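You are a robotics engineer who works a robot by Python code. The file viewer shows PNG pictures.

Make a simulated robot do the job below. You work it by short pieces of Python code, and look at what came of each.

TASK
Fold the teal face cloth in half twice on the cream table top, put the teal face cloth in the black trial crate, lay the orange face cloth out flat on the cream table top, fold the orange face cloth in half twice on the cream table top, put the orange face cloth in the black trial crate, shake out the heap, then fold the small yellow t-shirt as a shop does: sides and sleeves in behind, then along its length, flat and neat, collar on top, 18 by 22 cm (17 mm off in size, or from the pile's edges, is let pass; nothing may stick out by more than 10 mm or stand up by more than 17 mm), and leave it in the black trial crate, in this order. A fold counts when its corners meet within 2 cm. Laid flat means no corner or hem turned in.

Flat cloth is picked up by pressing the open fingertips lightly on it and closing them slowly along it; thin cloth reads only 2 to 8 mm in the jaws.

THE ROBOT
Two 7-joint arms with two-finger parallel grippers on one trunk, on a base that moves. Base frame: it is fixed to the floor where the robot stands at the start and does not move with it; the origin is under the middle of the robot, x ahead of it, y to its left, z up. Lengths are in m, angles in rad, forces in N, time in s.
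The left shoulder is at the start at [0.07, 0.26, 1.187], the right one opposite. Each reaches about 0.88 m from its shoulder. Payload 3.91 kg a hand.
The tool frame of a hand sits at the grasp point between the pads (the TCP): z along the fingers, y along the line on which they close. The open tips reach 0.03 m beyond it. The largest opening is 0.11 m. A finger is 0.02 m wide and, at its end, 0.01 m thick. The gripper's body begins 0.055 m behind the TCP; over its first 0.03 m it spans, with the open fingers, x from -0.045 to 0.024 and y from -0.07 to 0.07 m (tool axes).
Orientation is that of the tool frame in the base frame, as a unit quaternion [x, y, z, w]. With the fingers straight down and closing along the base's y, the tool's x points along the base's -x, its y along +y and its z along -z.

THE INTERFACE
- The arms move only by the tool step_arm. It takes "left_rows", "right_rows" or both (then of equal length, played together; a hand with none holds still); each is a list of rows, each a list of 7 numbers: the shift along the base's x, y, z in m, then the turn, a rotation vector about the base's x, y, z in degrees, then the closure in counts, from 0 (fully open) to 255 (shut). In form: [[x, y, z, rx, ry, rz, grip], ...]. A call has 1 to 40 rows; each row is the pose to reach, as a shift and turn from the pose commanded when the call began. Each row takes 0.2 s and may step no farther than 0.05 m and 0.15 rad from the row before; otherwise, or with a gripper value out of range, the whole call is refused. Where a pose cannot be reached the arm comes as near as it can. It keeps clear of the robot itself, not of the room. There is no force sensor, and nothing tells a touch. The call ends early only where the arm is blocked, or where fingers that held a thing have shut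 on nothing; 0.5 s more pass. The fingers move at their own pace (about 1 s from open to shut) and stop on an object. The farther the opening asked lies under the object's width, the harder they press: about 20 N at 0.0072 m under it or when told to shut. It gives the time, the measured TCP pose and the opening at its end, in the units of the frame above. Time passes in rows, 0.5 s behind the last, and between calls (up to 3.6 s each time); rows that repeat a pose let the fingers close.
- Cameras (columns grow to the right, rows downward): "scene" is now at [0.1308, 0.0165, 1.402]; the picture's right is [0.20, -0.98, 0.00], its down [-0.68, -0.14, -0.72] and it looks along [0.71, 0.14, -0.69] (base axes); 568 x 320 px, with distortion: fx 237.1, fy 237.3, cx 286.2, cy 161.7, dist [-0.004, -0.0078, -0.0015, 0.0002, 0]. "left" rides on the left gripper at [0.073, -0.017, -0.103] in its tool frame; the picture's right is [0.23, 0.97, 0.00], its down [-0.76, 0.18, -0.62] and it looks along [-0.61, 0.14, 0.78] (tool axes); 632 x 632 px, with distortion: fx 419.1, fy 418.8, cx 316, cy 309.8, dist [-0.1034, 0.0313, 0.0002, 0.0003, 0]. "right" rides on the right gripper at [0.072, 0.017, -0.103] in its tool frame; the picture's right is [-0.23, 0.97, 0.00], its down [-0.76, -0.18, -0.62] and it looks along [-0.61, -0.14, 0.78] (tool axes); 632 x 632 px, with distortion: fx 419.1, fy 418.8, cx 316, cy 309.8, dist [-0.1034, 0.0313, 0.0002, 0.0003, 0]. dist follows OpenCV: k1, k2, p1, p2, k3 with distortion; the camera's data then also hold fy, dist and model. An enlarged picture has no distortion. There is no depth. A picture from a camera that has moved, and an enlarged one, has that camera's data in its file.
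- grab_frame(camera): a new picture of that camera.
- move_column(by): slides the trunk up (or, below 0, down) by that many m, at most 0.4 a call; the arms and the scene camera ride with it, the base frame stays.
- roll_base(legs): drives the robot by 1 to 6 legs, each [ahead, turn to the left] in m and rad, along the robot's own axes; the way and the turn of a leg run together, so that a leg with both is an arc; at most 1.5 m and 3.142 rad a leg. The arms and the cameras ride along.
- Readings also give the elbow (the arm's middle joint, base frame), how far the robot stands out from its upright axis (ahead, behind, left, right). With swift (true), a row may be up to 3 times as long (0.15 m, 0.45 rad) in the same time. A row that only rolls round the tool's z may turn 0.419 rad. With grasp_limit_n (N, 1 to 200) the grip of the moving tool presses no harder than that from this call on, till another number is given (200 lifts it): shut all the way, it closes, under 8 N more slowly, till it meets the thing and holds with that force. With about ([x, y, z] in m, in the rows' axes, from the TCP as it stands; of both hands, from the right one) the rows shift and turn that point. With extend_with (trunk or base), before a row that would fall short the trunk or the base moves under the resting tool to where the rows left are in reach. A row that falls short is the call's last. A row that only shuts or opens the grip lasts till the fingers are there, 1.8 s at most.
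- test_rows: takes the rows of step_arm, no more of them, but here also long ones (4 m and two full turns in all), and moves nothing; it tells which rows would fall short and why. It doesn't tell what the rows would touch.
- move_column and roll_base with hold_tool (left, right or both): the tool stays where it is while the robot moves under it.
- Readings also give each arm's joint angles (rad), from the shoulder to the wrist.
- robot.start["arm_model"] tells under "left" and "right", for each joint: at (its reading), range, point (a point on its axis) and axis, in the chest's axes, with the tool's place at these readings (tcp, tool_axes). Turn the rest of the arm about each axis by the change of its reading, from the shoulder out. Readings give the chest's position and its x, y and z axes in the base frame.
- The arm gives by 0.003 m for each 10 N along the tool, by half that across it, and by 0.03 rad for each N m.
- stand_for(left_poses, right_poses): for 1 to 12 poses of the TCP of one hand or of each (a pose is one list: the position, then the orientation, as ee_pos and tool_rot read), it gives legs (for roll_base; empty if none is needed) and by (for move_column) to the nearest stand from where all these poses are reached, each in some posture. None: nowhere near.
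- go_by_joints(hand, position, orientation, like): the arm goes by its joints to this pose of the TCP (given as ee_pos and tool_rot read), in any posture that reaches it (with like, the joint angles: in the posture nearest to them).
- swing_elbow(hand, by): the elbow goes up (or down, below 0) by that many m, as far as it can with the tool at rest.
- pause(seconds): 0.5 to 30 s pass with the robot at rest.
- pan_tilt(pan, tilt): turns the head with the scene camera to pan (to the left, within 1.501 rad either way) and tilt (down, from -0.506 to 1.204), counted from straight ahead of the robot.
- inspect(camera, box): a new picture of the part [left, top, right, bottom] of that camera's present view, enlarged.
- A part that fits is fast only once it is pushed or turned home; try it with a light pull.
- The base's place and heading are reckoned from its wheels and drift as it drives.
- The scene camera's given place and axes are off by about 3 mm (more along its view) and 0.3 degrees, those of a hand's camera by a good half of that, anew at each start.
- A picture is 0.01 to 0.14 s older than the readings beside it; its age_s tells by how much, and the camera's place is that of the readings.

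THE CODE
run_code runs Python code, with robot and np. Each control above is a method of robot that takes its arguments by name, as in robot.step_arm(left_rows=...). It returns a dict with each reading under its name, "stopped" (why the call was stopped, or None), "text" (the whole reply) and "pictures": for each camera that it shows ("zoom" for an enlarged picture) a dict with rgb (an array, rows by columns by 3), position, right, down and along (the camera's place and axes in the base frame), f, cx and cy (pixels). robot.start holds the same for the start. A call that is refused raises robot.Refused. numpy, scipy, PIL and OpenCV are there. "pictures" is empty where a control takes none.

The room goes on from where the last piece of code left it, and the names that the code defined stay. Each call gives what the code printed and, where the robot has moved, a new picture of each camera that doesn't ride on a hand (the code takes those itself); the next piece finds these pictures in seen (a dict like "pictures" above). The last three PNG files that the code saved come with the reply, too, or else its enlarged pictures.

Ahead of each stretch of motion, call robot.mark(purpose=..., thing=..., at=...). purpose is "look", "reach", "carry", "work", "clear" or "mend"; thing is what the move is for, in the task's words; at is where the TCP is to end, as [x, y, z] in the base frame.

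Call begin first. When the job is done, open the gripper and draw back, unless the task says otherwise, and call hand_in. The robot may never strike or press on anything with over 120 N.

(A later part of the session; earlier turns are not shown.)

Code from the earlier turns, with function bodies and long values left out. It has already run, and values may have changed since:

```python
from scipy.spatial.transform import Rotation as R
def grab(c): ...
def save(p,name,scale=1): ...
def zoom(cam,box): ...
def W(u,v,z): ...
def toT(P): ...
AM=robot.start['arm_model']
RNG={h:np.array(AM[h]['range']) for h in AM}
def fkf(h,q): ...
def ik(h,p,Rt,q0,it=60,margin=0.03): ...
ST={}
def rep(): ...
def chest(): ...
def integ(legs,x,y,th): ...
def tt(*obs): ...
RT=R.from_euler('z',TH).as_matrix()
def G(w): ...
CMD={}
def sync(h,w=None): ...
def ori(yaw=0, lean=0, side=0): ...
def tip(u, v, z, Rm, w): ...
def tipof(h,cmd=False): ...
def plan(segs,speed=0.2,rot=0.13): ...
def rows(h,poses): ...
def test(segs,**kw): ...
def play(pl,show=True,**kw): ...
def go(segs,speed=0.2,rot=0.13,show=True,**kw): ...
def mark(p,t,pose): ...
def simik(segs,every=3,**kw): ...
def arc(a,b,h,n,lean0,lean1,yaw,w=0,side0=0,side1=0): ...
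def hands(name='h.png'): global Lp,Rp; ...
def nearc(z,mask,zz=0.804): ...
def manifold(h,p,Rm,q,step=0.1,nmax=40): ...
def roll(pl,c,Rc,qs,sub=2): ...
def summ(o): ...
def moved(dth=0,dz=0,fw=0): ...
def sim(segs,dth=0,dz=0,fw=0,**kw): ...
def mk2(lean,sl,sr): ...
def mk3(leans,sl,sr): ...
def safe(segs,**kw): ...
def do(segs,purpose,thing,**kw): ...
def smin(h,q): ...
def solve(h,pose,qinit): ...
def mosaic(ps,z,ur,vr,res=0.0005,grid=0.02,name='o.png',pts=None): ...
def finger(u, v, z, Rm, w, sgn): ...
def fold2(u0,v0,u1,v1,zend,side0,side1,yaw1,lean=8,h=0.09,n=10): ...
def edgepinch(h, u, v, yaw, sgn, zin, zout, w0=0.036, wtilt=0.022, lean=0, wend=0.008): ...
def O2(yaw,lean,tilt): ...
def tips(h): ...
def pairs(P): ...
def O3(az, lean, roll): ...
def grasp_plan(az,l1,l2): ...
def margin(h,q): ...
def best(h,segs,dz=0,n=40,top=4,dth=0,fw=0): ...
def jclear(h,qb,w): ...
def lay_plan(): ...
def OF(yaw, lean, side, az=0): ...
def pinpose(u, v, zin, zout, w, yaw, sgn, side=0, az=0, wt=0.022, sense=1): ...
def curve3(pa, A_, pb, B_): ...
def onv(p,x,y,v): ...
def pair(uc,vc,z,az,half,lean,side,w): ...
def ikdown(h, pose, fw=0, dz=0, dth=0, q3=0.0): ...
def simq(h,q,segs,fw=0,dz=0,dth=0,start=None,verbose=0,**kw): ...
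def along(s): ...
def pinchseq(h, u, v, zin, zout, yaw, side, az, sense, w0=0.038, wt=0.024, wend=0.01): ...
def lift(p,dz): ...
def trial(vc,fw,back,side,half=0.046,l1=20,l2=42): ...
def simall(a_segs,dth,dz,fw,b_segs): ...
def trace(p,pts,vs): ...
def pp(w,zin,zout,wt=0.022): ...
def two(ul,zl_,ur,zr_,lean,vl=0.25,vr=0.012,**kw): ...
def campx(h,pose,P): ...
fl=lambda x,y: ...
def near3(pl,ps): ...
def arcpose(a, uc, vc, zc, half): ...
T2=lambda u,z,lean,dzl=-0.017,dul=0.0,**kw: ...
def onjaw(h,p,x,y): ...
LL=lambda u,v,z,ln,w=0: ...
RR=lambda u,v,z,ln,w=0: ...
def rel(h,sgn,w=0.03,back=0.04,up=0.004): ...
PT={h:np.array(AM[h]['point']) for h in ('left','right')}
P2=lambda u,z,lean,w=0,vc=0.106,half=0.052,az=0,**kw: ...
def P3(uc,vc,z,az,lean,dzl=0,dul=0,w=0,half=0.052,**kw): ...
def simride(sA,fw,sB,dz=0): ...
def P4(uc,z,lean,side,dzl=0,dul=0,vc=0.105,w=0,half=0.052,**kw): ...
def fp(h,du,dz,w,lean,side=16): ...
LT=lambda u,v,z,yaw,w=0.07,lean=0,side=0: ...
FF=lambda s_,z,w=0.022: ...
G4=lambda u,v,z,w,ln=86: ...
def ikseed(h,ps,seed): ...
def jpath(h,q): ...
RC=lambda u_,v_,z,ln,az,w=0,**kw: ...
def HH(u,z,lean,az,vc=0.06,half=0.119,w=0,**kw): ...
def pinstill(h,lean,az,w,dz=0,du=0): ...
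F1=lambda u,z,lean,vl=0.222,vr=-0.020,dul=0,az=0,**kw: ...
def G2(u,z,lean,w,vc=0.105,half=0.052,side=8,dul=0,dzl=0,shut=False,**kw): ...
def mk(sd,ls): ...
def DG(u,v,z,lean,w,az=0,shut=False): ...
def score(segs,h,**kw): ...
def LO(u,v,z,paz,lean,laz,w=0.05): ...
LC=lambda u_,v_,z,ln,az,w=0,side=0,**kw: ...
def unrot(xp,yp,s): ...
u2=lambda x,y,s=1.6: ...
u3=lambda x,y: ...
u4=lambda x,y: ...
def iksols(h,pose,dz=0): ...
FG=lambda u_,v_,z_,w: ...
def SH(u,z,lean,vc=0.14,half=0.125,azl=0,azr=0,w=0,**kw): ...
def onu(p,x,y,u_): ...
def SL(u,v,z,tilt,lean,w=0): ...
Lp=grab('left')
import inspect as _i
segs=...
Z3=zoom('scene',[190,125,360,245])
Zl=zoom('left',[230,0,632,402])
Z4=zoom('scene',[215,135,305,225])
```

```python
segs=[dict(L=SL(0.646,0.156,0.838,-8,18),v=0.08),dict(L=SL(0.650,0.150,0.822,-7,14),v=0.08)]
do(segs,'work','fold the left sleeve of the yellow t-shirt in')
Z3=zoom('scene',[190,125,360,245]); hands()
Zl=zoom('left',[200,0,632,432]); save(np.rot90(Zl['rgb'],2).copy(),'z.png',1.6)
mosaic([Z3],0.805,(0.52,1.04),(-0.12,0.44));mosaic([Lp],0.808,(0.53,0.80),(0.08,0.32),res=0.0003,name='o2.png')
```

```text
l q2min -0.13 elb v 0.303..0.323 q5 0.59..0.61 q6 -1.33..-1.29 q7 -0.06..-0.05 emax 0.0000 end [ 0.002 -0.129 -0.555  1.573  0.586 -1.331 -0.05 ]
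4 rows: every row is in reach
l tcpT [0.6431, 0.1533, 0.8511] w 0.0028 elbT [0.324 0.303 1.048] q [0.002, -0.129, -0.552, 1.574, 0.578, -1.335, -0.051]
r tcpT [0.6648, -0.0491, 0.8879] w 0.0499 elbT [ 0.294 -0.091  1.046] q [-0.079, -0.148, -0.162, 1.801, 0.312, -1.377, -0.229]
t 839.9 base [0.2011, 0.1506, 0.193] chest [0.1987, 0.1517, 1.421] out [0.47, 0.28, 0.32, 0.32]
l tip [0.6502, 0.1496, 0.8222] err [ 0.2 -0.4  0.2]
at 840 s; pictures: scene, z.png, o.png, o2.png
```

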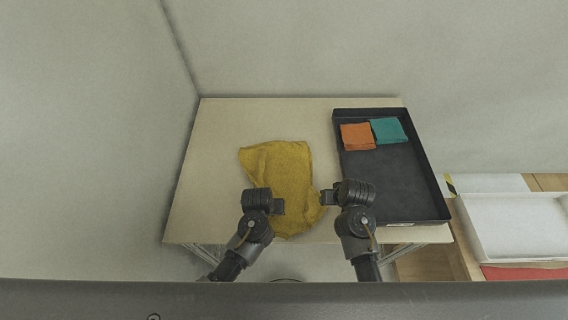

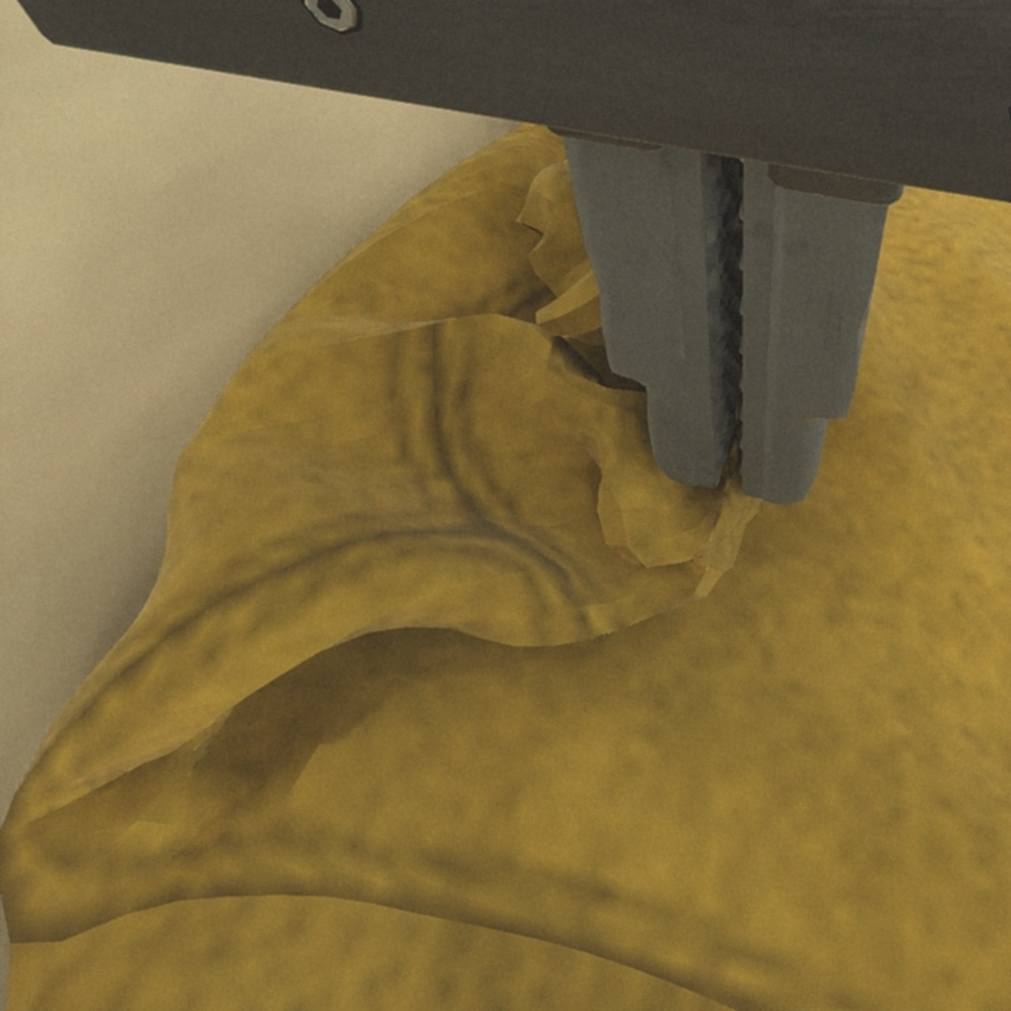

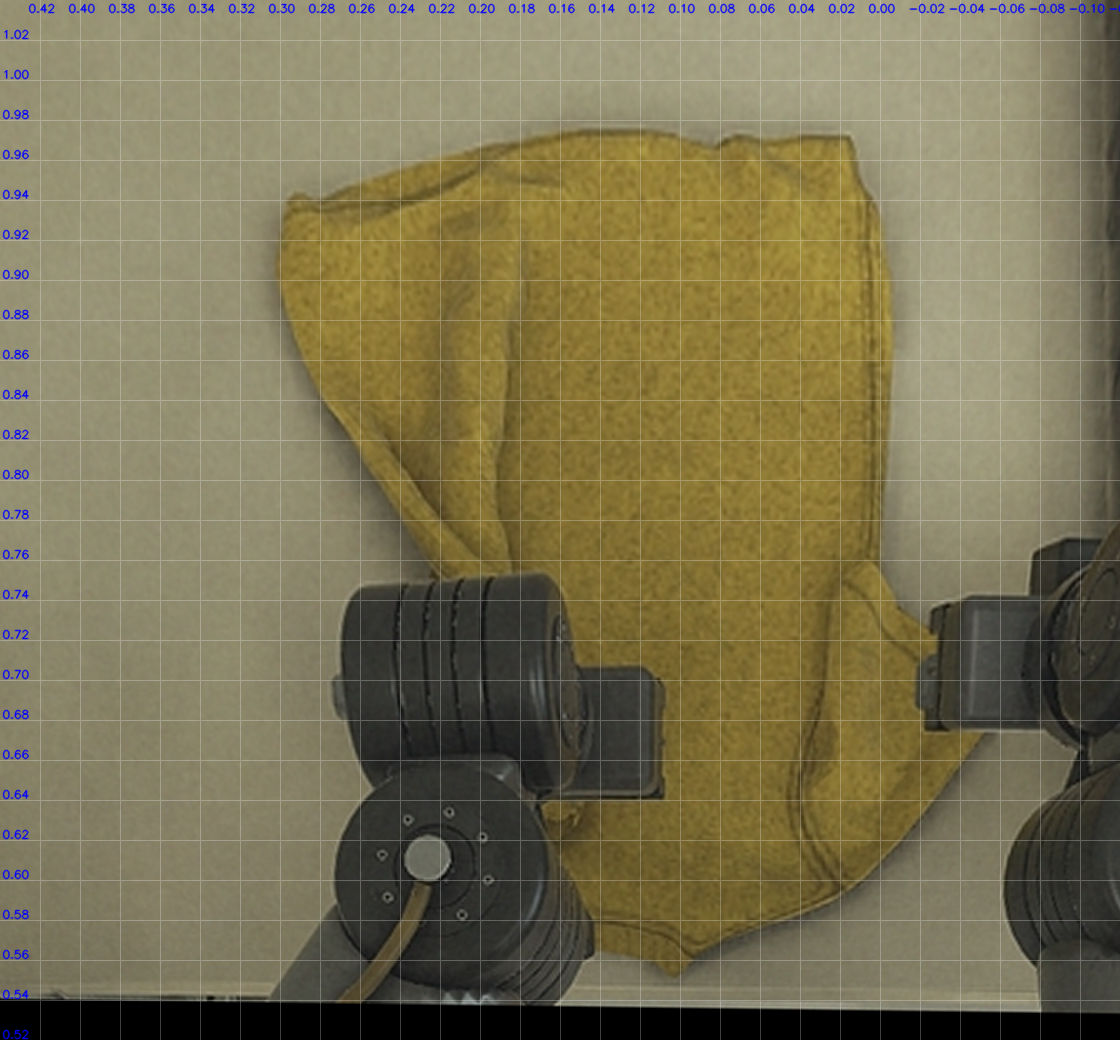

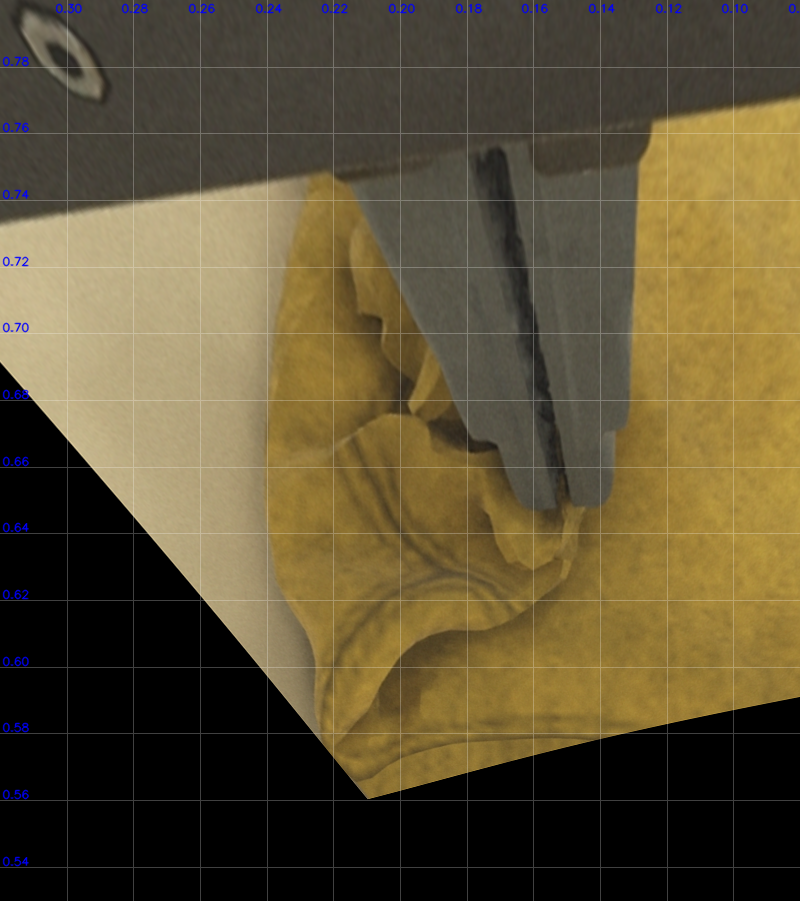

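```python
Rm=OF(0,14,-7,0)
p,_,_=CMD['left'];f=toT(p+0.03*Rm[:,2]+0.0015*Rm[:,1]);print(f)
segs=[dict(L=finger(f[0],f[1],0.819,Rm,0.03,1),n=2),dict(L=finger(f[0]+0.004,f[1]-0.022,0.819,Rm,0.035,1),v=0.06),
      dict(L=finger(f[0]+0.01,f[1]-0.026,0.85,OF(0,22,-8,0),0.04,1),v=0.15),dict(L=SL(0.70,0.235,0.90,-10,34,0.045),v=0.2)]
do(segs,'clear','left sleeve of the yellow t-shirt')
Z3=zoom('scene',[190,125,360,245]); hands()
save(np.rot90(Lp['rgb'],2).copy(),'z.png',1.6)
mosaic([Z3],0.805,(0.52,1.04),(-0.12,0.44));mosaic([Lp],0.808,(0.53,0.85),(0.06,0.32),res=0.0003,name='o2.png')
```

```text
[0.65  0.151 0.822]
   l q2min -0.17 elb v 0.285..0.336 q5 0.13..0.73 q6 -1.33..-1.17 q7 -0.04..0.01 emax 0.0002 end [-0.14  -0.094 -0.221  1.907  0.13  -1.172 -0.009]
11 rows: every row is in reach
l tcpT [0.6831, 0.2405, 0.925] w 0.045 elbT [0.28  0.347 1.042] q [-0.127, -0.037, -0.255, 1.909, 0.059, -1.185, 0.119]
r tcpT [0.6644, -0.0488, 0.8882] w 0.0499 elbT [ 0.294 -0.091  1.046] q [-0.079, -0.148, -0.164, 1.803, 0.312, -1.379, -0.229]
t 843.2 base [0.2011, 0.1506, 0.193] chest [0.1979, 0.1521, 1.4207] out [0.48, 0.28, 0.32, 0.32]
l tip [0.6995, 0.2351, 0.9004] err [-0.5  0.1  0.4]
at 843 s; pictures: scene, z.png, o.png, o2.png
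```

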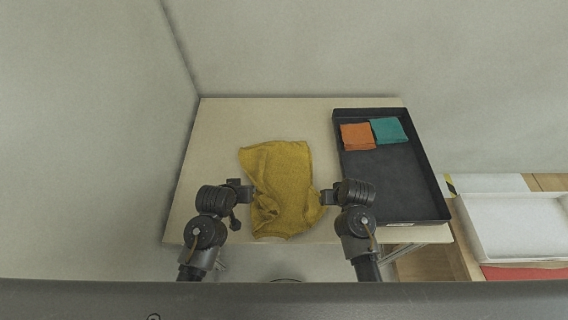

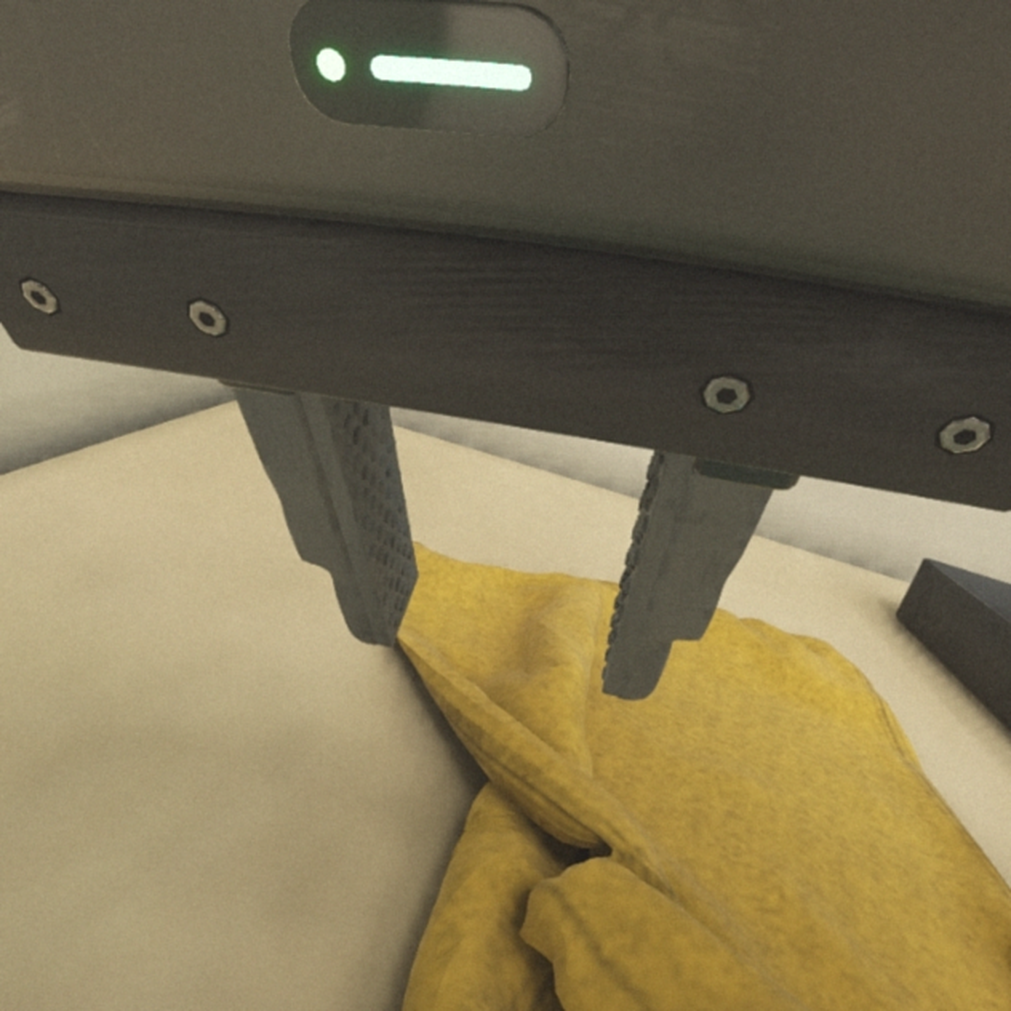

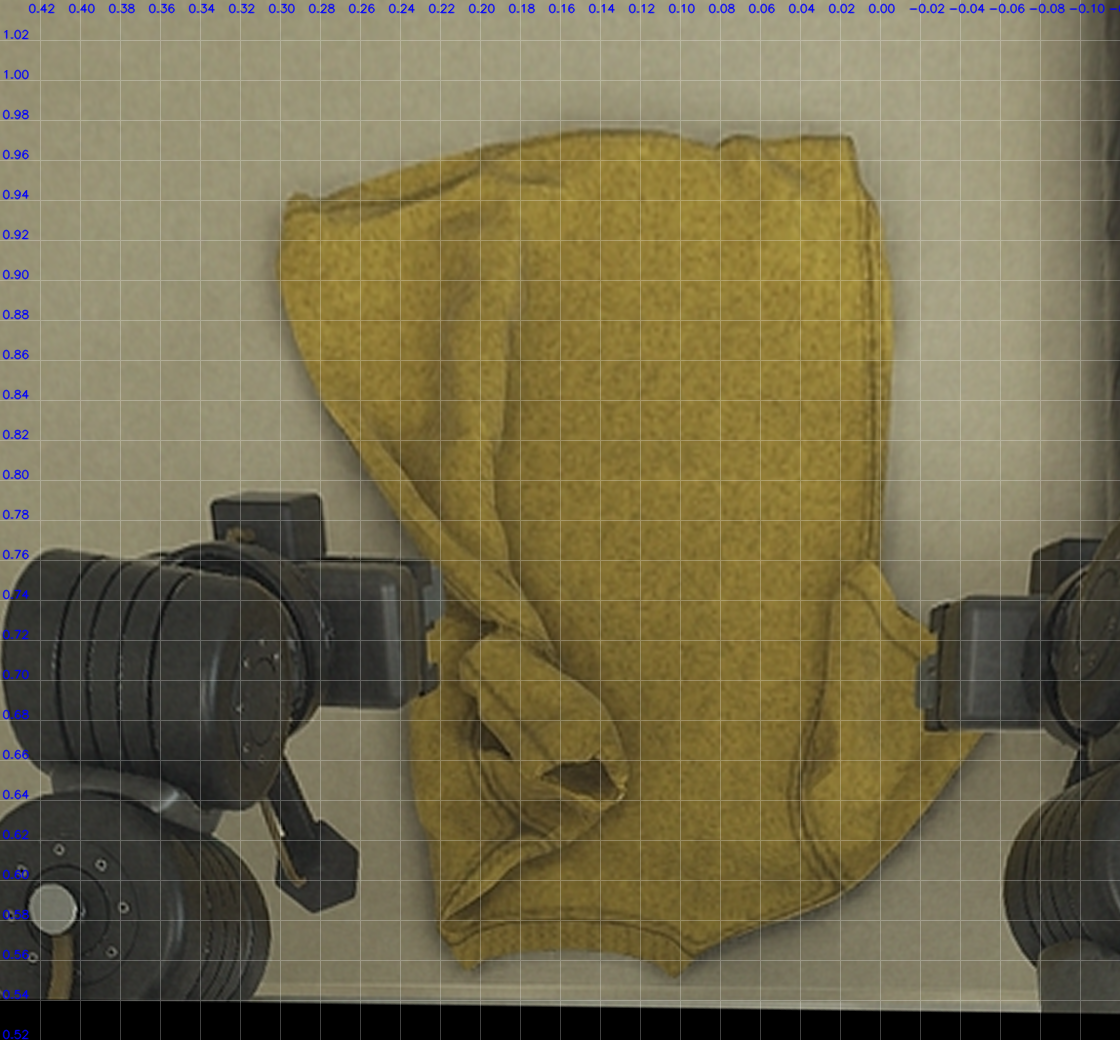

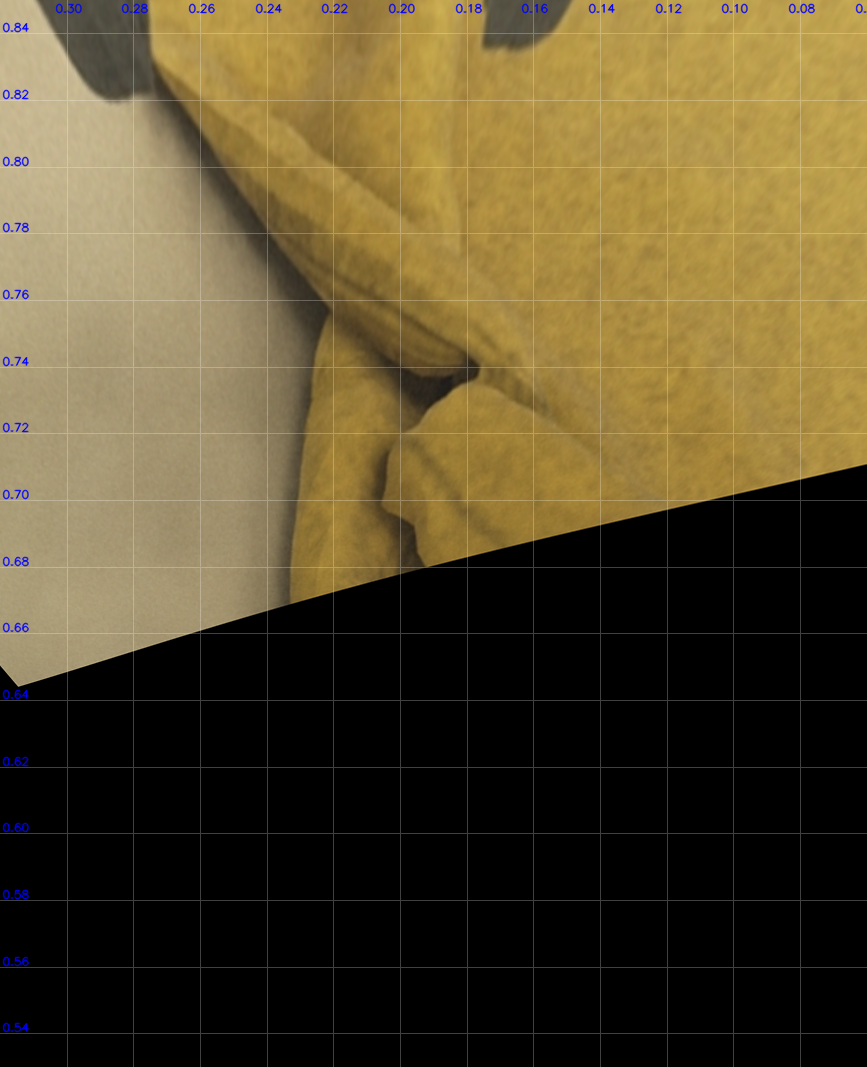

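```python
Za=zoom('scene',[232,132,326,185]); save(Za,'z.png',2.4)
Zl=zoom('left',[40,170,420,330]); save(np.rot90(Zl['rgb'],2).copy(),'z2.png',2)
Zb=zoom('scene',[236,185,330,240]); save(Zb,'z3.png',2.4)
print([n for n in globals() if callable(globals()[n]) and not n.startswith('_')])
```

```text
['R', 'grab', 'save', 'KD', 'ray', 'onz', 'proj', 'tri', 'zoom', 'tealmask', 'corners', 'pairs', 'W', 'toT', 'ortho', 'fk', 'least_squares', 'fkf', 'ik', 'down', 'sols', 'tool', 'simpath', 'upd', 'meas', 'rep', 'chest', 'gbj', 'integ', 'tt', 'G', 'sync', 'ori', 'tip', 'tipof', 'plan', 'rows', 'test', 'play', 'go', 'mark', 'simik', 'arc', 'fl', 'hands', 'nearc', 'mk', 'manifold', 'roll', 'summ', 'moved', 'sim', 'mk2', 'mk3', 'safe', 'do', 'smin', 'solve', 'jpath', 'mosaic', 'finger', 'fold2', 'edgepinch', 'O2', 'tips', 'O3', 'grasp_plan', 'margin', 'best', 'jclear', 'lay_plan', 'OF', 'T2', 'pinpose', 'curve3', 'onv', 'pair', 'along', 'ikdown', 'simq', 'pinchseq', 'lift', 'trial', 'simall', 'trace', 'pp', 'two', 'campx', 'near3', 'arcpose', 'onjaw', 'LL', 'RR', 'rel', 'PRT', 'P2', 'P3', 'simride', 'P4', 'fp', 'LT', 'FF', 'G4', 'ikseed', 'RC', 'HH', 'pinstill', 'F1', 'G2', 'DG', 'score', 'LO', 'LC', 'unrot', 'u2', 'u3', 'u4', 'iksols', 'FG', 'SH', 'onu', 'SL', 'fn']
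at 843 s; pictures: z.png, z2.png, z3.png
```

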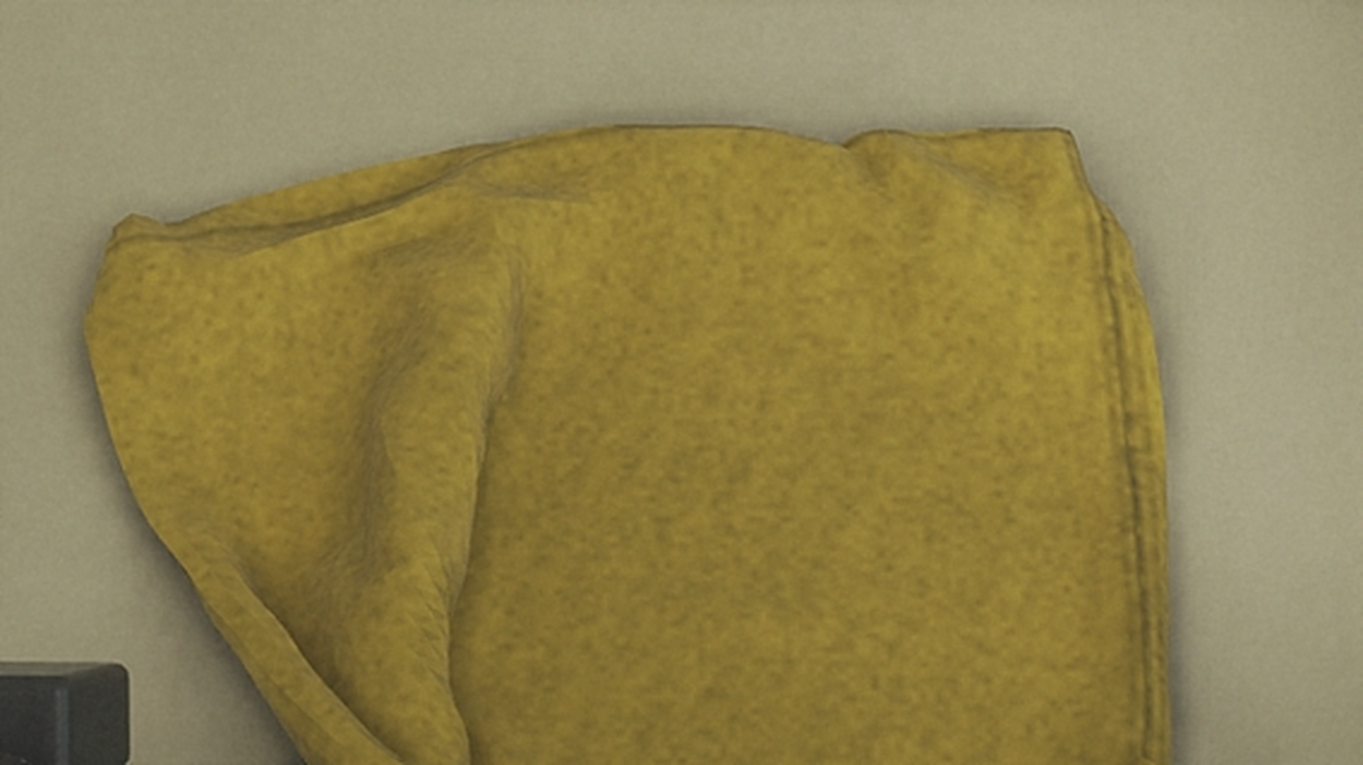

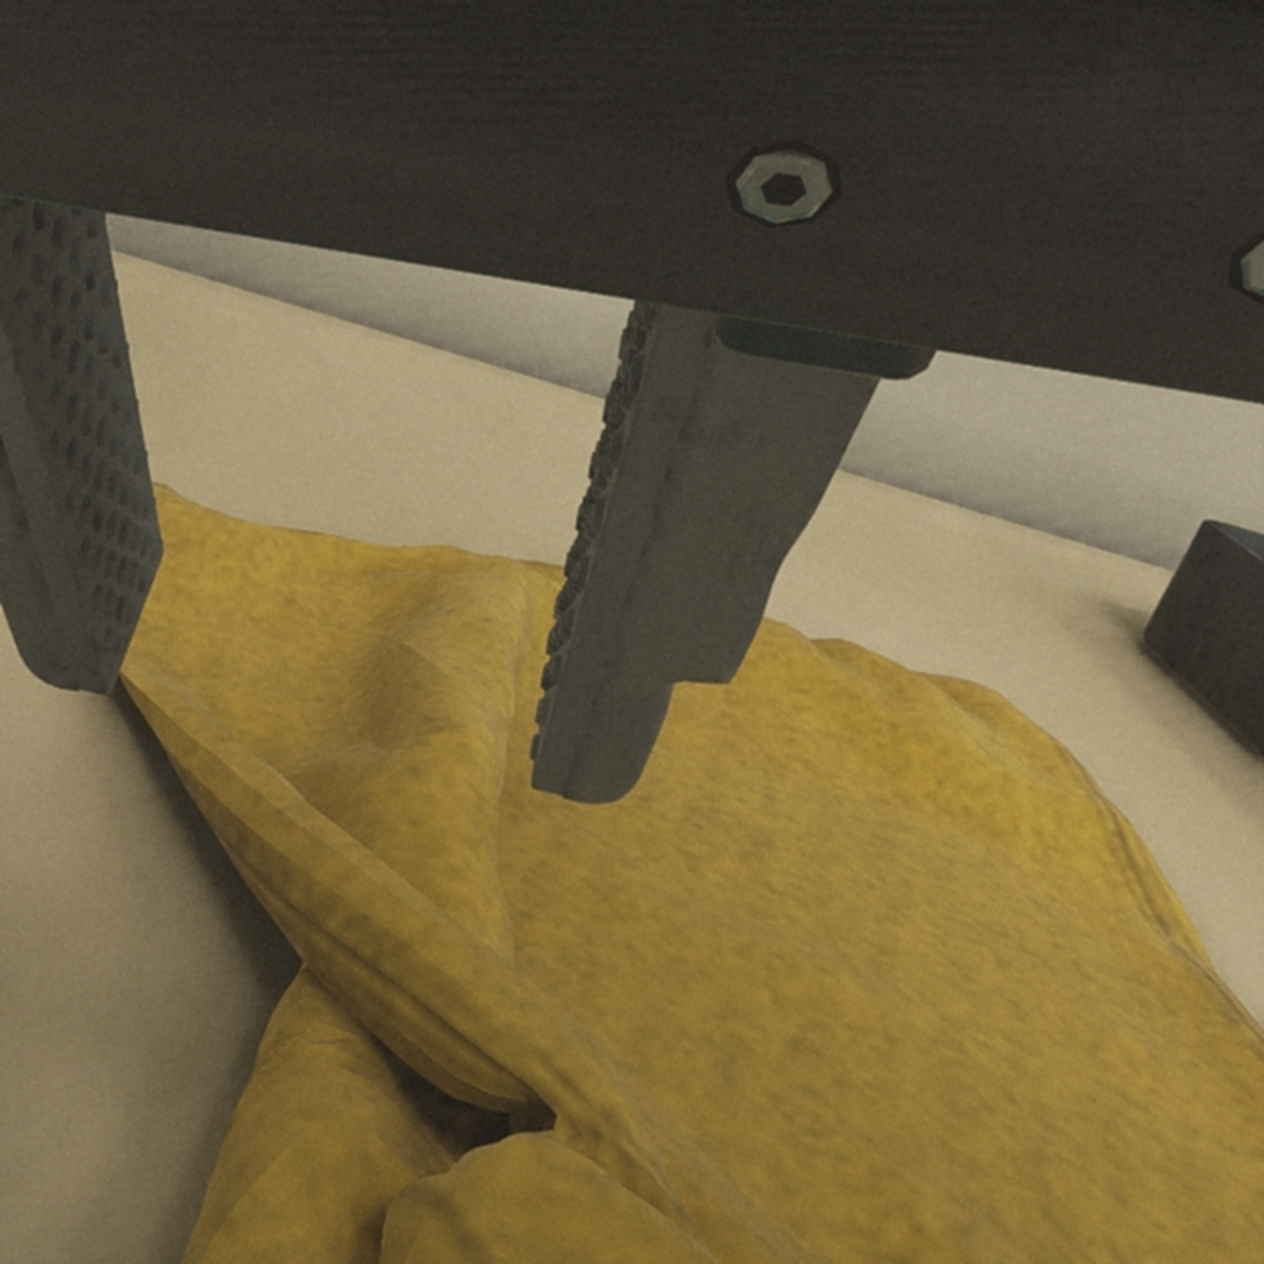

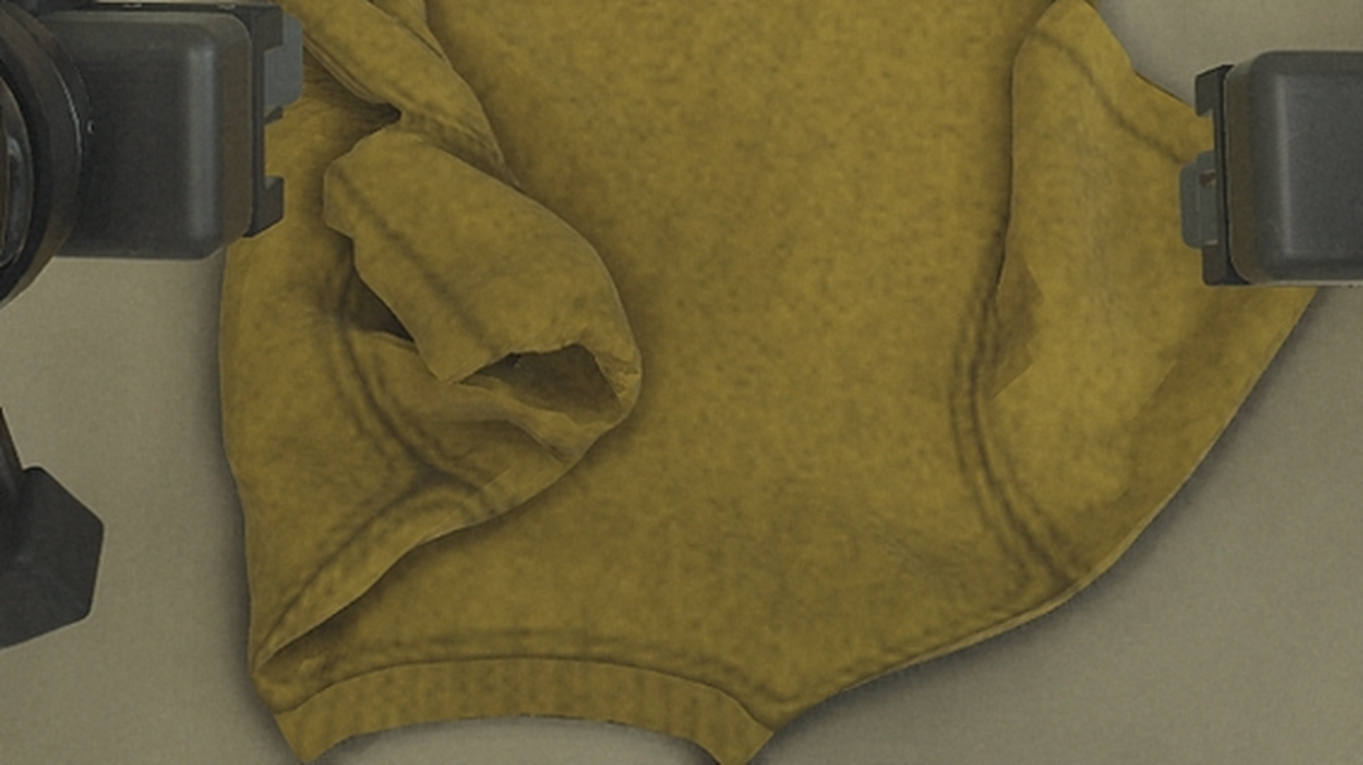

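```python
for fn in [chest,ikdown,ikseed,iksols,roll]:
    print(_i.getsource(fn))
for k_ in ['trunk travel left (down, up)','robot x, y, heading','stands out','chest position','chest axes']: print(k_,ST[k_])
print(toT(np.array(ST['chest position'])), np.degrees(np.arctan2(RT[1,0],RT[0,0])))
for h in ['left','right']: print(h,PT[h].round(3),AM[h]['tcp'])
S0=grab('scene');save(S0,'z.png',2)
```

```text
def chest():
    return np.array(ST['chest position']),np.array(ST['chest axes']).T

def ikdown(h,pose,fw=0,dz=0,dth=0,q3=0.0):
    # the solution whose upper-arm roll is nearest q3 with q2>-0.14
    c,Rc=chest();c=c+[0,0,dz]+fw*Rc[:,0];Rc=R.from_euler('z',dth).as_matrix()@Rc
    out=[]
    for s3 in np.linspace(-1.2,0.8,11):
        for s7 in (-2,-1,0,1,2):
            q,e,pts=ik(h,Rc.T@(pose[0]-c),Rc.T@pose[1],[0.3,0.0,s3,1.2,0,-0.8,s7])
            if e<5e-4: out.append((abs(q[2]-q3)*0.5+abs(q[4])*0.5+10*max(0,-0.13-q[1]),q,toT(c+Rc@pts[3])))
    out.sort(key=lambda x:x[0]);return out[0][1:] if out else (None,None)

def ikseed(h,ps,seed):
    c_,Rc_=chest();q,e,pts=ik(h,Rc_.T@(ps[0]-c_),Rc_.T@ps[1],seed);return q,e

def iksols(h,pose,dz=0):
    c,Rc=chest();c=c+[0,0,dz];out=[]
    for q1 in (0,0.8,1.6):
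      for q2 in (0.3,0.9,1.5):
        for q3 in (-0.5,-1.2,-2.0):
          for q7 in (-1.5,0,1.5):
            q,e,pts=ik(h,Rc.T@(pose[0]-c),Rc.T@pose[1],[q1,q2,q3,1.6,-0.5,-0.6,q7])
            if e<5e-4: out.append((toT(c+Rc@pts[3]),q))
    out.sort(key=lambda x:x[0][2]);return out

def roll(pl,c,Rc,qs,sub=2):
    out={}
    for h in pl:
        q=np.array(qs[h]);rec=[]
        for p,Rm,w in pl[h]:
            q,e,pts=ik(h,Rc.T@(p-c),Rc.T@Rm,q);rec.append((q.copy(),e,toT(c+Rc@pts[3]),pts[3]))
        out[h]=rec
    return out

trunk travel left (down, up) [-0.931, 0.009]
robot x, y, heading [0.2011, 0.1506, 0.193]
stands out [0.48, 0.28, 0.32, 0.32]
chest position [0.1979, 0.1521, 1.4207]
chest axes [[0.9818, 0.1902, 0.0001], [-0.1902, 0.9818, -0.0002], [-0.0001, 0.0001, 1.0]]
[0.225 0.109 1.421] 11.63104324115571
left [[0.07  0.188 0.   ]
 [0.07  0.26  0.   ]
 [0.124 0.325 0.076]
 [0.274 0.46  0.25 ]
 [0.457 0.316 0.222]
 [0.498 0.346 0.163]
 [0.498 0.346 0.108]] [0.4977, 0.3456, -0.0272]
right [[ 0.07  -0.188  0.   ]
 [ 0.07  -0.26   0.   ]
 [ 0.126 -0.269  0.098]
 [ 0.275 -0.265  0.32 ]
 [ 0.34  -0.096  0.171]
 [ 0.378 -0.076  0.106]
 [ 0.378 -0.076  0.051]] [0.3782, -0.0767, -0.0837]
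at 843 s; pictures: z.png
```

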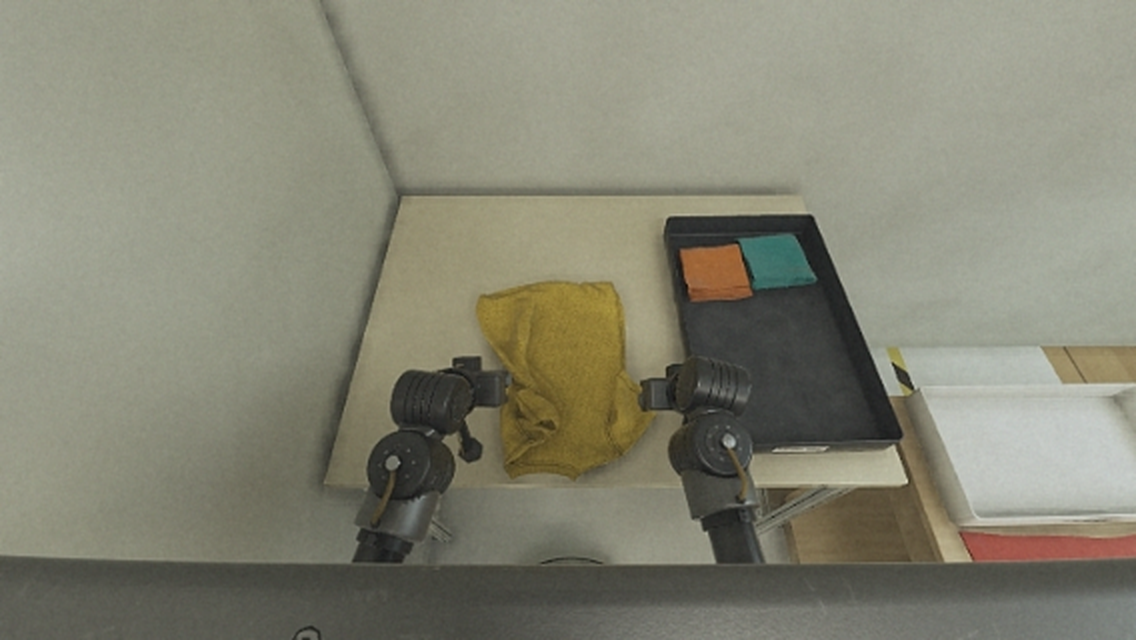

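```python
def stand(ub,vb,hd,zc=1.421):
    return W(ub,vb,zc), RT@R.from_euler('z',hd,degrees=True).as_matrix()
def segd(a0,a1,b0,b1):
    s=np.linspace(0,1,9)[:,None];A=a0+(a1-a0)*s;B=b0+(b1-b0)*s
    return np.linalg.norm(A[:,None]-B[None],axis=2).min()
def links(h,q):
    t,Rm,pts,_=fkf(h,q);cam=t+Rm@np.array([0.073,0,-0.103])
    return [(pts[1],pts[3],0.06),(pts[3],pts[4],0.05),(pts[4],pts[5],0.055),(pts[5],t-0.07*Rm[:,2],0.05),(t-0.07*Rm[:,2]-0.05*Rm[:,1],t-0.07*Rm[:,2]+0.05*Rm[:,1],0.035),(cam,cam,0.03)]
def clear2(ql,qr):
    return min(segd(a[0],a[1],b[0],b[1])-a[2]-b[2] for a in links('left',ql) for b in links('right',qr))
def track(h,poses,c,Rc,seed):
    q=np.array(seed,float);out=[]
    for p in poses:
        q,e,pts=ik(h,Rc.T@(p[0]-c),Rc.T@p[1],q);out.append((q.copy(),e,toT(c+Rc@pts[3]),pts))
    return out
def ev(st,Ls,Rs,sl=(0,-0.05,-0.2,1.8,0,-1.1,0),sr=(0,-0.05,-0.2,1.8,0,-1.1,0),show=True):
    c,Rc=stand(*st);o={}
    for h,ps,sd in(('left',Ls,sl),('right',Rs,sr)): o[h]=track(h,ps,c,Rc,sd)
    cl=min(clear2(a[0],b[0]) for a,b in zip(o['left'],o['right']))
    s=str(st)+' clr %.3f'%cl
    for h in o:
        Q=np.array([x[0] for x in o[h]]);E=np.array([x[2] for x in o[h]])
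        s+=' | %s e %.3f q2 %.2f q4 %.2f..%.2f q5 %.2f..%.2f q6 %.2f elb v%.2f z%.2f'%(h[0],max(x[1] for x in o[h]),Q[:,1].min(),Q[:,3].min(),Q[:,3].max(),Q[:,4].min(),Q[:,4].max(),Q[:,5].min(),E[:,1].max() if h=='left' else E[:,1].min(),E[:,2].min())
    if show: print(s)
    return o
def T0(u,v,z,lean,side,yaw=0,w=0): return tip(u,v,z,OF(yaw,lean,side,0),w)
Ls=[T0(0.61,0.19,0.81,8,0),T0(0.60,0.27,0.85,12,0),T0(0.60,0.205,0.815,8,5)]
Rs=[T0(0.93,0.29,0.805,15,3),T0(0.94,0.27,0.87,20,8),T0(0.94,0.185,0.815,18,12)]
for st in [(0.37,0.03,28,1.30),(0.37,0.03,22,1.30),(0.36,-0.02,32,1.30),(0.36,-0.02,32,1.34),(0.37,-0.06,36,1.30),(0.33,0.03,26,1.28),(0.32,0.08,20,1.28),(0.36,0.10,18,1.32),(0.36,0.10,24,1.32)]:
    ev(st,Ls,Rs)
```

```text
(0.37, 0.03, 28, 1.3) clr 0.061 | l e 0.000 q2 0.16 q4 2.11..2.31 q5 0.07..0.29 q6 -1.95 elb v0.37 z0.92 | r e 0.000 q2 -0.29 q4 0.98..1.53 q5 0.86..1.07 q6 -1.64 elb v-0.05 z0.96
(0.37, 0.03, 22, 1.3) clr 0.063 | l e 0.000 q2 0.22 q4 2.17..2.38 q5 0.05..0.31 q6 -1.96 elb v0.40 z0.93 | r e 0.000 q2 -0.37 q4 0.86..1.45 q5 0.61..0.77 q6 -1.56 elb v-0.06 z0.96
(0.36, -0.02, 32, 1.3) clr 0.063 | l e 0.000 q2 0.10 q4 2.08..2.24 q5 0.04..0.24 q6 -1.95 elb v0.29 z0.92 | r e 0.000 q2 -0.34 q4 0.79..1.42 q5 0.77..1.02 q6 -1.54 elb v-0.06 z0.97
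(0.36, -0.02, 32, 1.34) clr 0.067 | l e 0.000 q2 0.11 q4 1.97..2.14 q5 0.08..0.23 q6 -1.81 elb v0.30 z0.96 | r e 0.000 q2 -0.37 q4 0.63..1.34 q5 0.65..0.93 q6 -1.36 elb v-0.05 z1.01
(0.37, -0.06, 36, 1.3) clr 0.074 | l e 0.000 q2 0.01 q4 2.07..2.19 q5 -0.07..0.12 q6 -1.95 elb v0.22 z0.92 | r e 0.000 q2 -0.36 q4 0.70..1.39 q5 0.75..1.05 q6 -1.50 elb v-0.07 z0.97
(0.33, 0.03, 26, 1.28) clr 0.045 | l e 0.006 q2 0.08 q4 2.08..2.28 q5 -0.00..0.25 q6 -1.98 elb v0.33 z0.90 | r e 0.000 q2 -0.33 q4 0.84..1.43 q5 0.73..0.92 q6 -1.58 elb v-0.03 z0.96
(0.32, 0.08, 20, 1.28) clr 0.025 | l e 0.010 q2 0.10 q4 2.06..2.30 q5 -0.00..0.36 q6 -1.98 elb v0.42 z0.91 | r e 0.000 q2 -0.34 q4 0.89..1.42 q5 0.69..0.84 q6 -1.57 elb v-0.01 z0.96
(0.36, 0.1, 18, 1.32) clr 0.028 | l e 0.000 q2 0.19 q4 2.04..2.30 q5 0.32..0.45 q6 -1.94 elb v0.51 z0.95 | r e 0.000 q2 -0.34 q4 0.96..1.47 q5 0.72..0.90 q6 -1.53 elb v-0.00 z0.98
(0.36, 0.1, 24, 1.32) clr 0.043 | l e 0.000 q2 0.12 q4 1.99..2.24 q5 0.33..0.45 q6 -1.92 elb v0.48 z0.95 | r e 0.000 q2 -0.22 q4 1.12..1.58 q5 0.79..0.96 q6 -1.61 elb v-0.01 z0.97
at 843 s; pictures: none, as the robot has not moved
```

```python
def fam(h,st,pose,n=14):
    c,Rc=stand(*st);out=[]
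    for q2 in (-0.1,0.2,0.5,0.8,1.1):
      for q3 in (0.3,-0.3,-0.9,-1.5):
        for q1 in (-0.4,0.5):
          q,e,pts=ik(h,Rc.T@(pose[0]-c),Rc.T@pose[1],[q1,q2,q3,1.7,0,-1.1,0])
          if e<5e-4: out.append((toT(c+Rc@pts[3]),q))
    out.sort(key=lambda x:x[0][2]);last=None
    for E,q in out:
        if last is None or np.abs(q-last).max()>0.18: print('   elb',E.round(3),'q',q.round(2));last=q
for st in [(0.37,-0.03,33,1.36),(0.37,-0.08,38,1.33)]:
    print(st,'near');fam('left',st,T0(0.60,0.205,0.815,12,0))
    print(st,'far');fam('right',st,T0(0.93,0.29,0.805,15,3))
```

```text
(0.37, -0.03, 33, 1.36) near
   elb [0.249 0.22  0.982] q [-0.16  0.08 -0.56  2.01 -0.26 -1.62  0.24]
   elb [0.248 0.236 0.982] q [-0.14  0.13 -0.66  2.01 -0.04 -1.62  0.13]
   elb [0.253 0.205 0.983] q [-0.18  0.04 -0.47  2.   -0.45 -1.62  0.34]
   elb [0.249 0.241 0.983] q [-0.13  0.14 -0.69  2.01  0.03 -1.62  0.09]
   elb [0.255 0.198 0.983] q [-0.18  0.02 -0.43  2.   -0.54 -1.63  0.39]
   elb [0.25  0.246 0.983] q [-0.11  0.15 -0.72  2.01  0.1  -1.62  0.06]
   elb [0.256 0.197 0.983] q [-0.19  0.01 -0.42  2.   -0.56 -1.63  0.39]
   elb [0.25  0.248 0.983] q [-0.11  0.16 -0.73  2.01  0.14 -1.62  0.03]
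   elb [0.257 0.195 0.983] q [-0.19  0.01 -0.41  2.   -0.58 -1.63  0.41]
   elb [0.251 0.252 0.983] q [-0.1   0.17 -0.76  2.01  0.19 -1.62  0.01]
   elb [0.258 0.192 0.983] q [-0.19 -0.   -0.39  2.   -0.63 -1.63  0.43]
   elb [0.253 0.257 0.983] q [-0.09  0.18 -0.79  2.01  0.26 -1.62 -0.02]
   elb [0.262 0.185 0.983] q [-0.19 -0.03 -0.36  1.99 -0.72 -1.63  0.47]
   elb [0.259 0.269 0.984] q [-0.05  0.2  -0.87  2.    0.43 -1.62 -0.11]
   elb [0.267 0.177 0.984] q [-0.19 -0.06 -0.31  1.99 -0.82 -1.64  0.53]
   elb [0.261 0.272 0.984] q [-0.04  0.2  -0.89  2.    0.47 -1.62 -0.13]
   elb [0.285 0.153 0.987] q [-0.19 -0.14 -0.18  1.97 -1.11 -1.67  0.66]
(0.37, -0.03, 33, 1.36) far
   elb [0.726 0.017 1.099] q [ 0.7  -0.24 -0.54  0.68  0.13 -1.24  1.02]
   elb [0.713 0.029 1.103] q [ 0.69 -0.29 -0.47  0.64  0.34 -1.2   0.79]
   elb [0.742 0.01  1.103] q [ 0.73 -0.2  -0.61  0.68 -0.13 -1.24  1.3 ]
   elb [0.713 0.03  1.103] q [ 0.7  -0.3  -0.46  0.64  0.35 -1.2   0.78]
   elb [0.746 0.009 1.105] q [ 0.74 -0.19 -0.62  0.67 -0.19 -1.23  1.36]
   elb [0.709 0.037 1.107] q [ 0.7  -0.32 -0.42  0.61  0.43 -1.17  0.68]
   elb [0.774 0.022 1.14 ] q [ 0.88 -0.16 -0.83  0.52 -0.61 -1.06  1.86]
   elb [0.757 0.075 1.194] q [ 1.05 -0.29 -1.25  0.13 -0.81 -0.63  2.21]
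(0.37, -0.08, 38, 1.33) near
   elb [0.257 0.163 0.951] q [-0.09  0.05 -0.55  2.03  0.09 -1.72 -0.2 ]
   elb [0.258 0.193 0.951] q [-0.04  0.12 -0.69  2.03  0.37 -1.73 -0.32]
   elb [0.26  0.142 0.951] q [-0.13 -0.01 -0.45  2.03 -0.11 -1.72 -0.12]
   elb [0.267 0.122 0.953] q [-0.15 -0.07 -0.35  2.03 -0.3  -1.73 -0.05]
   elb [0.278 0.102 0.956] q [-0.16 -0.14 -0.24  2.03 -0.51 -1.73  0.04]
   elb [0.297 0.079 0.962] q [-0.16 -0.23 -0.11  2.02 -0.77 -1.75  0.14]
   elb [0.314 0.063 0.968] q [-0.16 -0.3  -0.01  2.01 -0.96 -1.77  0.21]
   elb [0.436 0.42  1.104] q [ 0.91  0.33 -1.59  1.97 -1.43 -0.84  2.45]
(0.37, -0.08, 38, 1.33) far
   elb [0.737 0.008 1.088] q [ 0.77 -0.24 -0.5   0.65  0.13 -1.28  1.06]
   elb [0.727 0.017 1.091] q [ 0.77 -0.28 -0.45  0.61  0.3  -1.25  0.88]
   elb [0.752 0.002 1.092] q [ 0.8  -0.2  -0.55  0.65 -0.13 -1.28  1.33]
   elb [0.726 0.018 1.092] q [ 0.77 -0.28 -0.44  0.61  0.32 -1.25  0.86]
   elb [0.757 0.002 1.095] q [ 0.81 -0.19 -0.57  0.63 -0.22 -1.27  1.42]
   elb [0.721 0.024 1.096] q [ 0.78 -0.31 -0.4   0.58  0.42 -1.22  0.76]
   elb [0.714 0.041 1.112] q [ 0.82 -0.37 -0.28  0.48  0.59 -1.12  0.55]
   elb [0.78  0.017 1.132] q [ 0.94 -0.17 -0.75  0.46 -0.61 -1.1   1.87]
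   elb [0.763 0.059 1.182] q [ 1.1  -0.27 -1.01  0.11 -0.75 -0.78  2.08]
at 843 s; pictures: none, as the robot has not moved
```

```python
import itertools,time
def ikpref(h,c,Rc,pose,seed):
    # solution in the family that keeps q2>=-0.13 with q5 moderate
    q=np.array(seed,float)
    sv=RNG[h].copy();RNG[h][1,0]=-0.16;RNG[h][4]=[-1.15,1.15]
    try: q,e,pts=ik(h,Rc.T@(pose[0]-c),Rc.T@pose[1],q,it=80)
    finally: RNG[h][:]=sv
    return q,e,pts
def ev2(st,Ls,Rs,sl=(0,0.0,-0.5,1.8,0,-1.1,0),sr=(0.4,-0.05,-0.5,1.0,0,-1.1,0.8)):
    c,Rc=stand(*st);o={}
    for h,ps,sd in(('left',Ls,sl),('right',Rs,sr)):
        q=sd;o[h]=[]
        for p in ps:
            q,e,pts=ikpref(h,c,Rc,p,q);o[h].append((q.copy(),e,toT(c+Rc@pts[3])))
    cl=min(clear2(a[0],b[0]) for a,b in zip(o['left'],o['right']))
    s=str(st)+' clr %.3f'%cl;bad=0
    for h in o:
        Q=np.array([x[0] for x in o[h]]);E=np.array([x[2] for x in o[h]]);em=max(x[1] for x in o[h])
        s+=' | %s e %.3f q4 %.2f..%.2f q5 %.2f..%.2f q6 %s elb v%.2f z%.2f'%(h[0],em,Q[:,3].min(),Q[:,3].max(),Q[:,4].min(),Q[:,4].max(),Q[:,5].round(2),E[:,1].max() if h=='left' else E[:,1].min(),E[:,2].min())
        bad=max(bad,-Q[:,5].min()+50*max(0,em-0.001)+max(0,0.45-Q[:,3].min()))
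    return bad+10*max(0,0.03-cl),s
Ls=[T0(0.615,0.19,0.81,22,0),T0(0.605,0.27,0.85,32,0),T0(0.605,0.205,0.815,26,3)]
Rs=[T0(0.925,0.29,0.805,15,5),T0(0.93,0.27,0.865,25,10),T0(0.93,0.185,0.815,22,14)]
res=[]
t0=time.time()
for vb in (0.02,-0.02,-0.06,-0.10):
  for hd in (32,38,44,50):
    for zc in (1.32,1.36,1.40):
        res.append(ev2((0.38,vb,hd,zc),Ls,Rs))
res.sort(key=lambda x:x[0])
for b,s in res[:10]: print('%.2f'%b,s)
print(time.time()-t0)
```

```text
1.33 (0.38, -0.1, 50, 1.4) clr 0.166 | l e 0.000 q4 1.72..1.78 q5 -0.95..-0.21 q6 [-1.27 -1.19 -1.19] elb v0.11 z1.02 | r e 0.000 q4 0.73..1.40 q5 0.22..0.40 q6 [-1.17 -1.33 -1.2 ] elb v-0.15 z1.04
1.33 (0.38, -0.06, 44, 1.4) clr 0.160 | l e 0.000 q4 1.80..1.91 q5 -0.76..0.13 q6 [-1.26 -1.18 -1.17] elb v0.16 z1.02 | r e 0.000 q4 0.79..1.42 q5 0.21..0.38 q6 [-1.19 -1.33 -1.2 ] elb v-0.14 z1.04
1.34 (0.38, 0.02, 32, 1.4) clr 0.158 | l e 0.000 q4 1.86..2.07 q5 0.18..0.86 q6 [-1.25 -1.1  -1.15] elb v0.36 z1.02 | r e 0.000 q4 0.89..1.45 q5 -0.04..0.13 q6 [-1.22 -1.34 -1.18] elb v-0.13 z1.04
1.34 (0.38, -0.02, 38, 1.4) clr 0.160 | l e 0.000 q4 1.85..2.01 q5 -0.41..0.47 q6 [-1.25 -1.12 -1.16] elb v0.24 z1.02 | r e 0.000 q4 0.85..1.44 q5 0.09..0.25 q6 [-1.21 -1.34 -1.19] elb v-0.14 z1.04
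1.37 (0.38, 0.02, 38, 1.4) clr 0.147 | l e 0.000 q4 1.82..2.02 q5 -0.00..0.73 q6 [-1.26 -1.12 -1.16] elb v0.30 z1.02 | r e 0.000 q4 1.05..1.54 q5 0.11..0.32 q6 [-1.29 -1.37 -1.2 ] elb v-0.12 z1.03
1.38 (0.38, -0.02, 44, 1.4) clr 0.155 | l e 0.000 q4 1.80..1.95 q5 -0.46..0.38 q6 [-1.26 -1.15 -1.17] elb v0.21 z1.02 | r e 0.000 q4 1.02..1.53 q5 0.16..0.36 q6 [-1.28 -1.38 -1.21] elb v-0.14 z1.03
1.38 (0.38, -0.06, 50, 1.4) clr 0.161 | l e 0.000 q4 1.74..1.84 q5 -0.73..0.04 q6 [-1.27 -1.2  -1.18] elb v0.15 z1.02 | r e 0.000 q4 0.98..1.52 q5 0.21..0.38 q6 [-1.27 -1.38 -1.22] elb v-0.14 z1.03
1.39 (0.38, -0.02, 32, 1.36) clr 0.177 | l e 0.000 q4 2.03..2.19 q5 -0.45..0.44 q6 [-1.39 -1.19 -1.36] elb v0.43 z0.99 | r e 0.000 q4 0.79..1.44 q5 -0.53..-0.44 q6 [-1.22 -1.39 -1.24] elb v-0.16 z1.03
1.41 (0.38, 0.02, 44, 1.4) clr 0.149 | l e 0.000 q4 1.77..1.97 q5 -0.12..0.61 q6 [-1.26 -1.14 -1.17] elb v0.26 z1.02 | r e 0.000 q4 1.19..1.63 q5 0.09..0.32 q6 [-1.34 -1.41 -1.21] elb v-0.13 z1.03
1.41 (0.38, -0.06, 38, 1.36) clr 0.177 | l e 0.000 q4 1.99..2.09 q5 -1.12..-0.03 q6 [-1.38 -1.16 -1.3 ] elb v0.31 z0.98 | r e 0.000 q4 0.77..1.44 q5 -0.28..-0.20 q6 [-1.25 -1.41 -1.29] elb v-0.16 z1.02
0.9905672073364258
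at 843 s; pictures: none, as the robot has not moved
```

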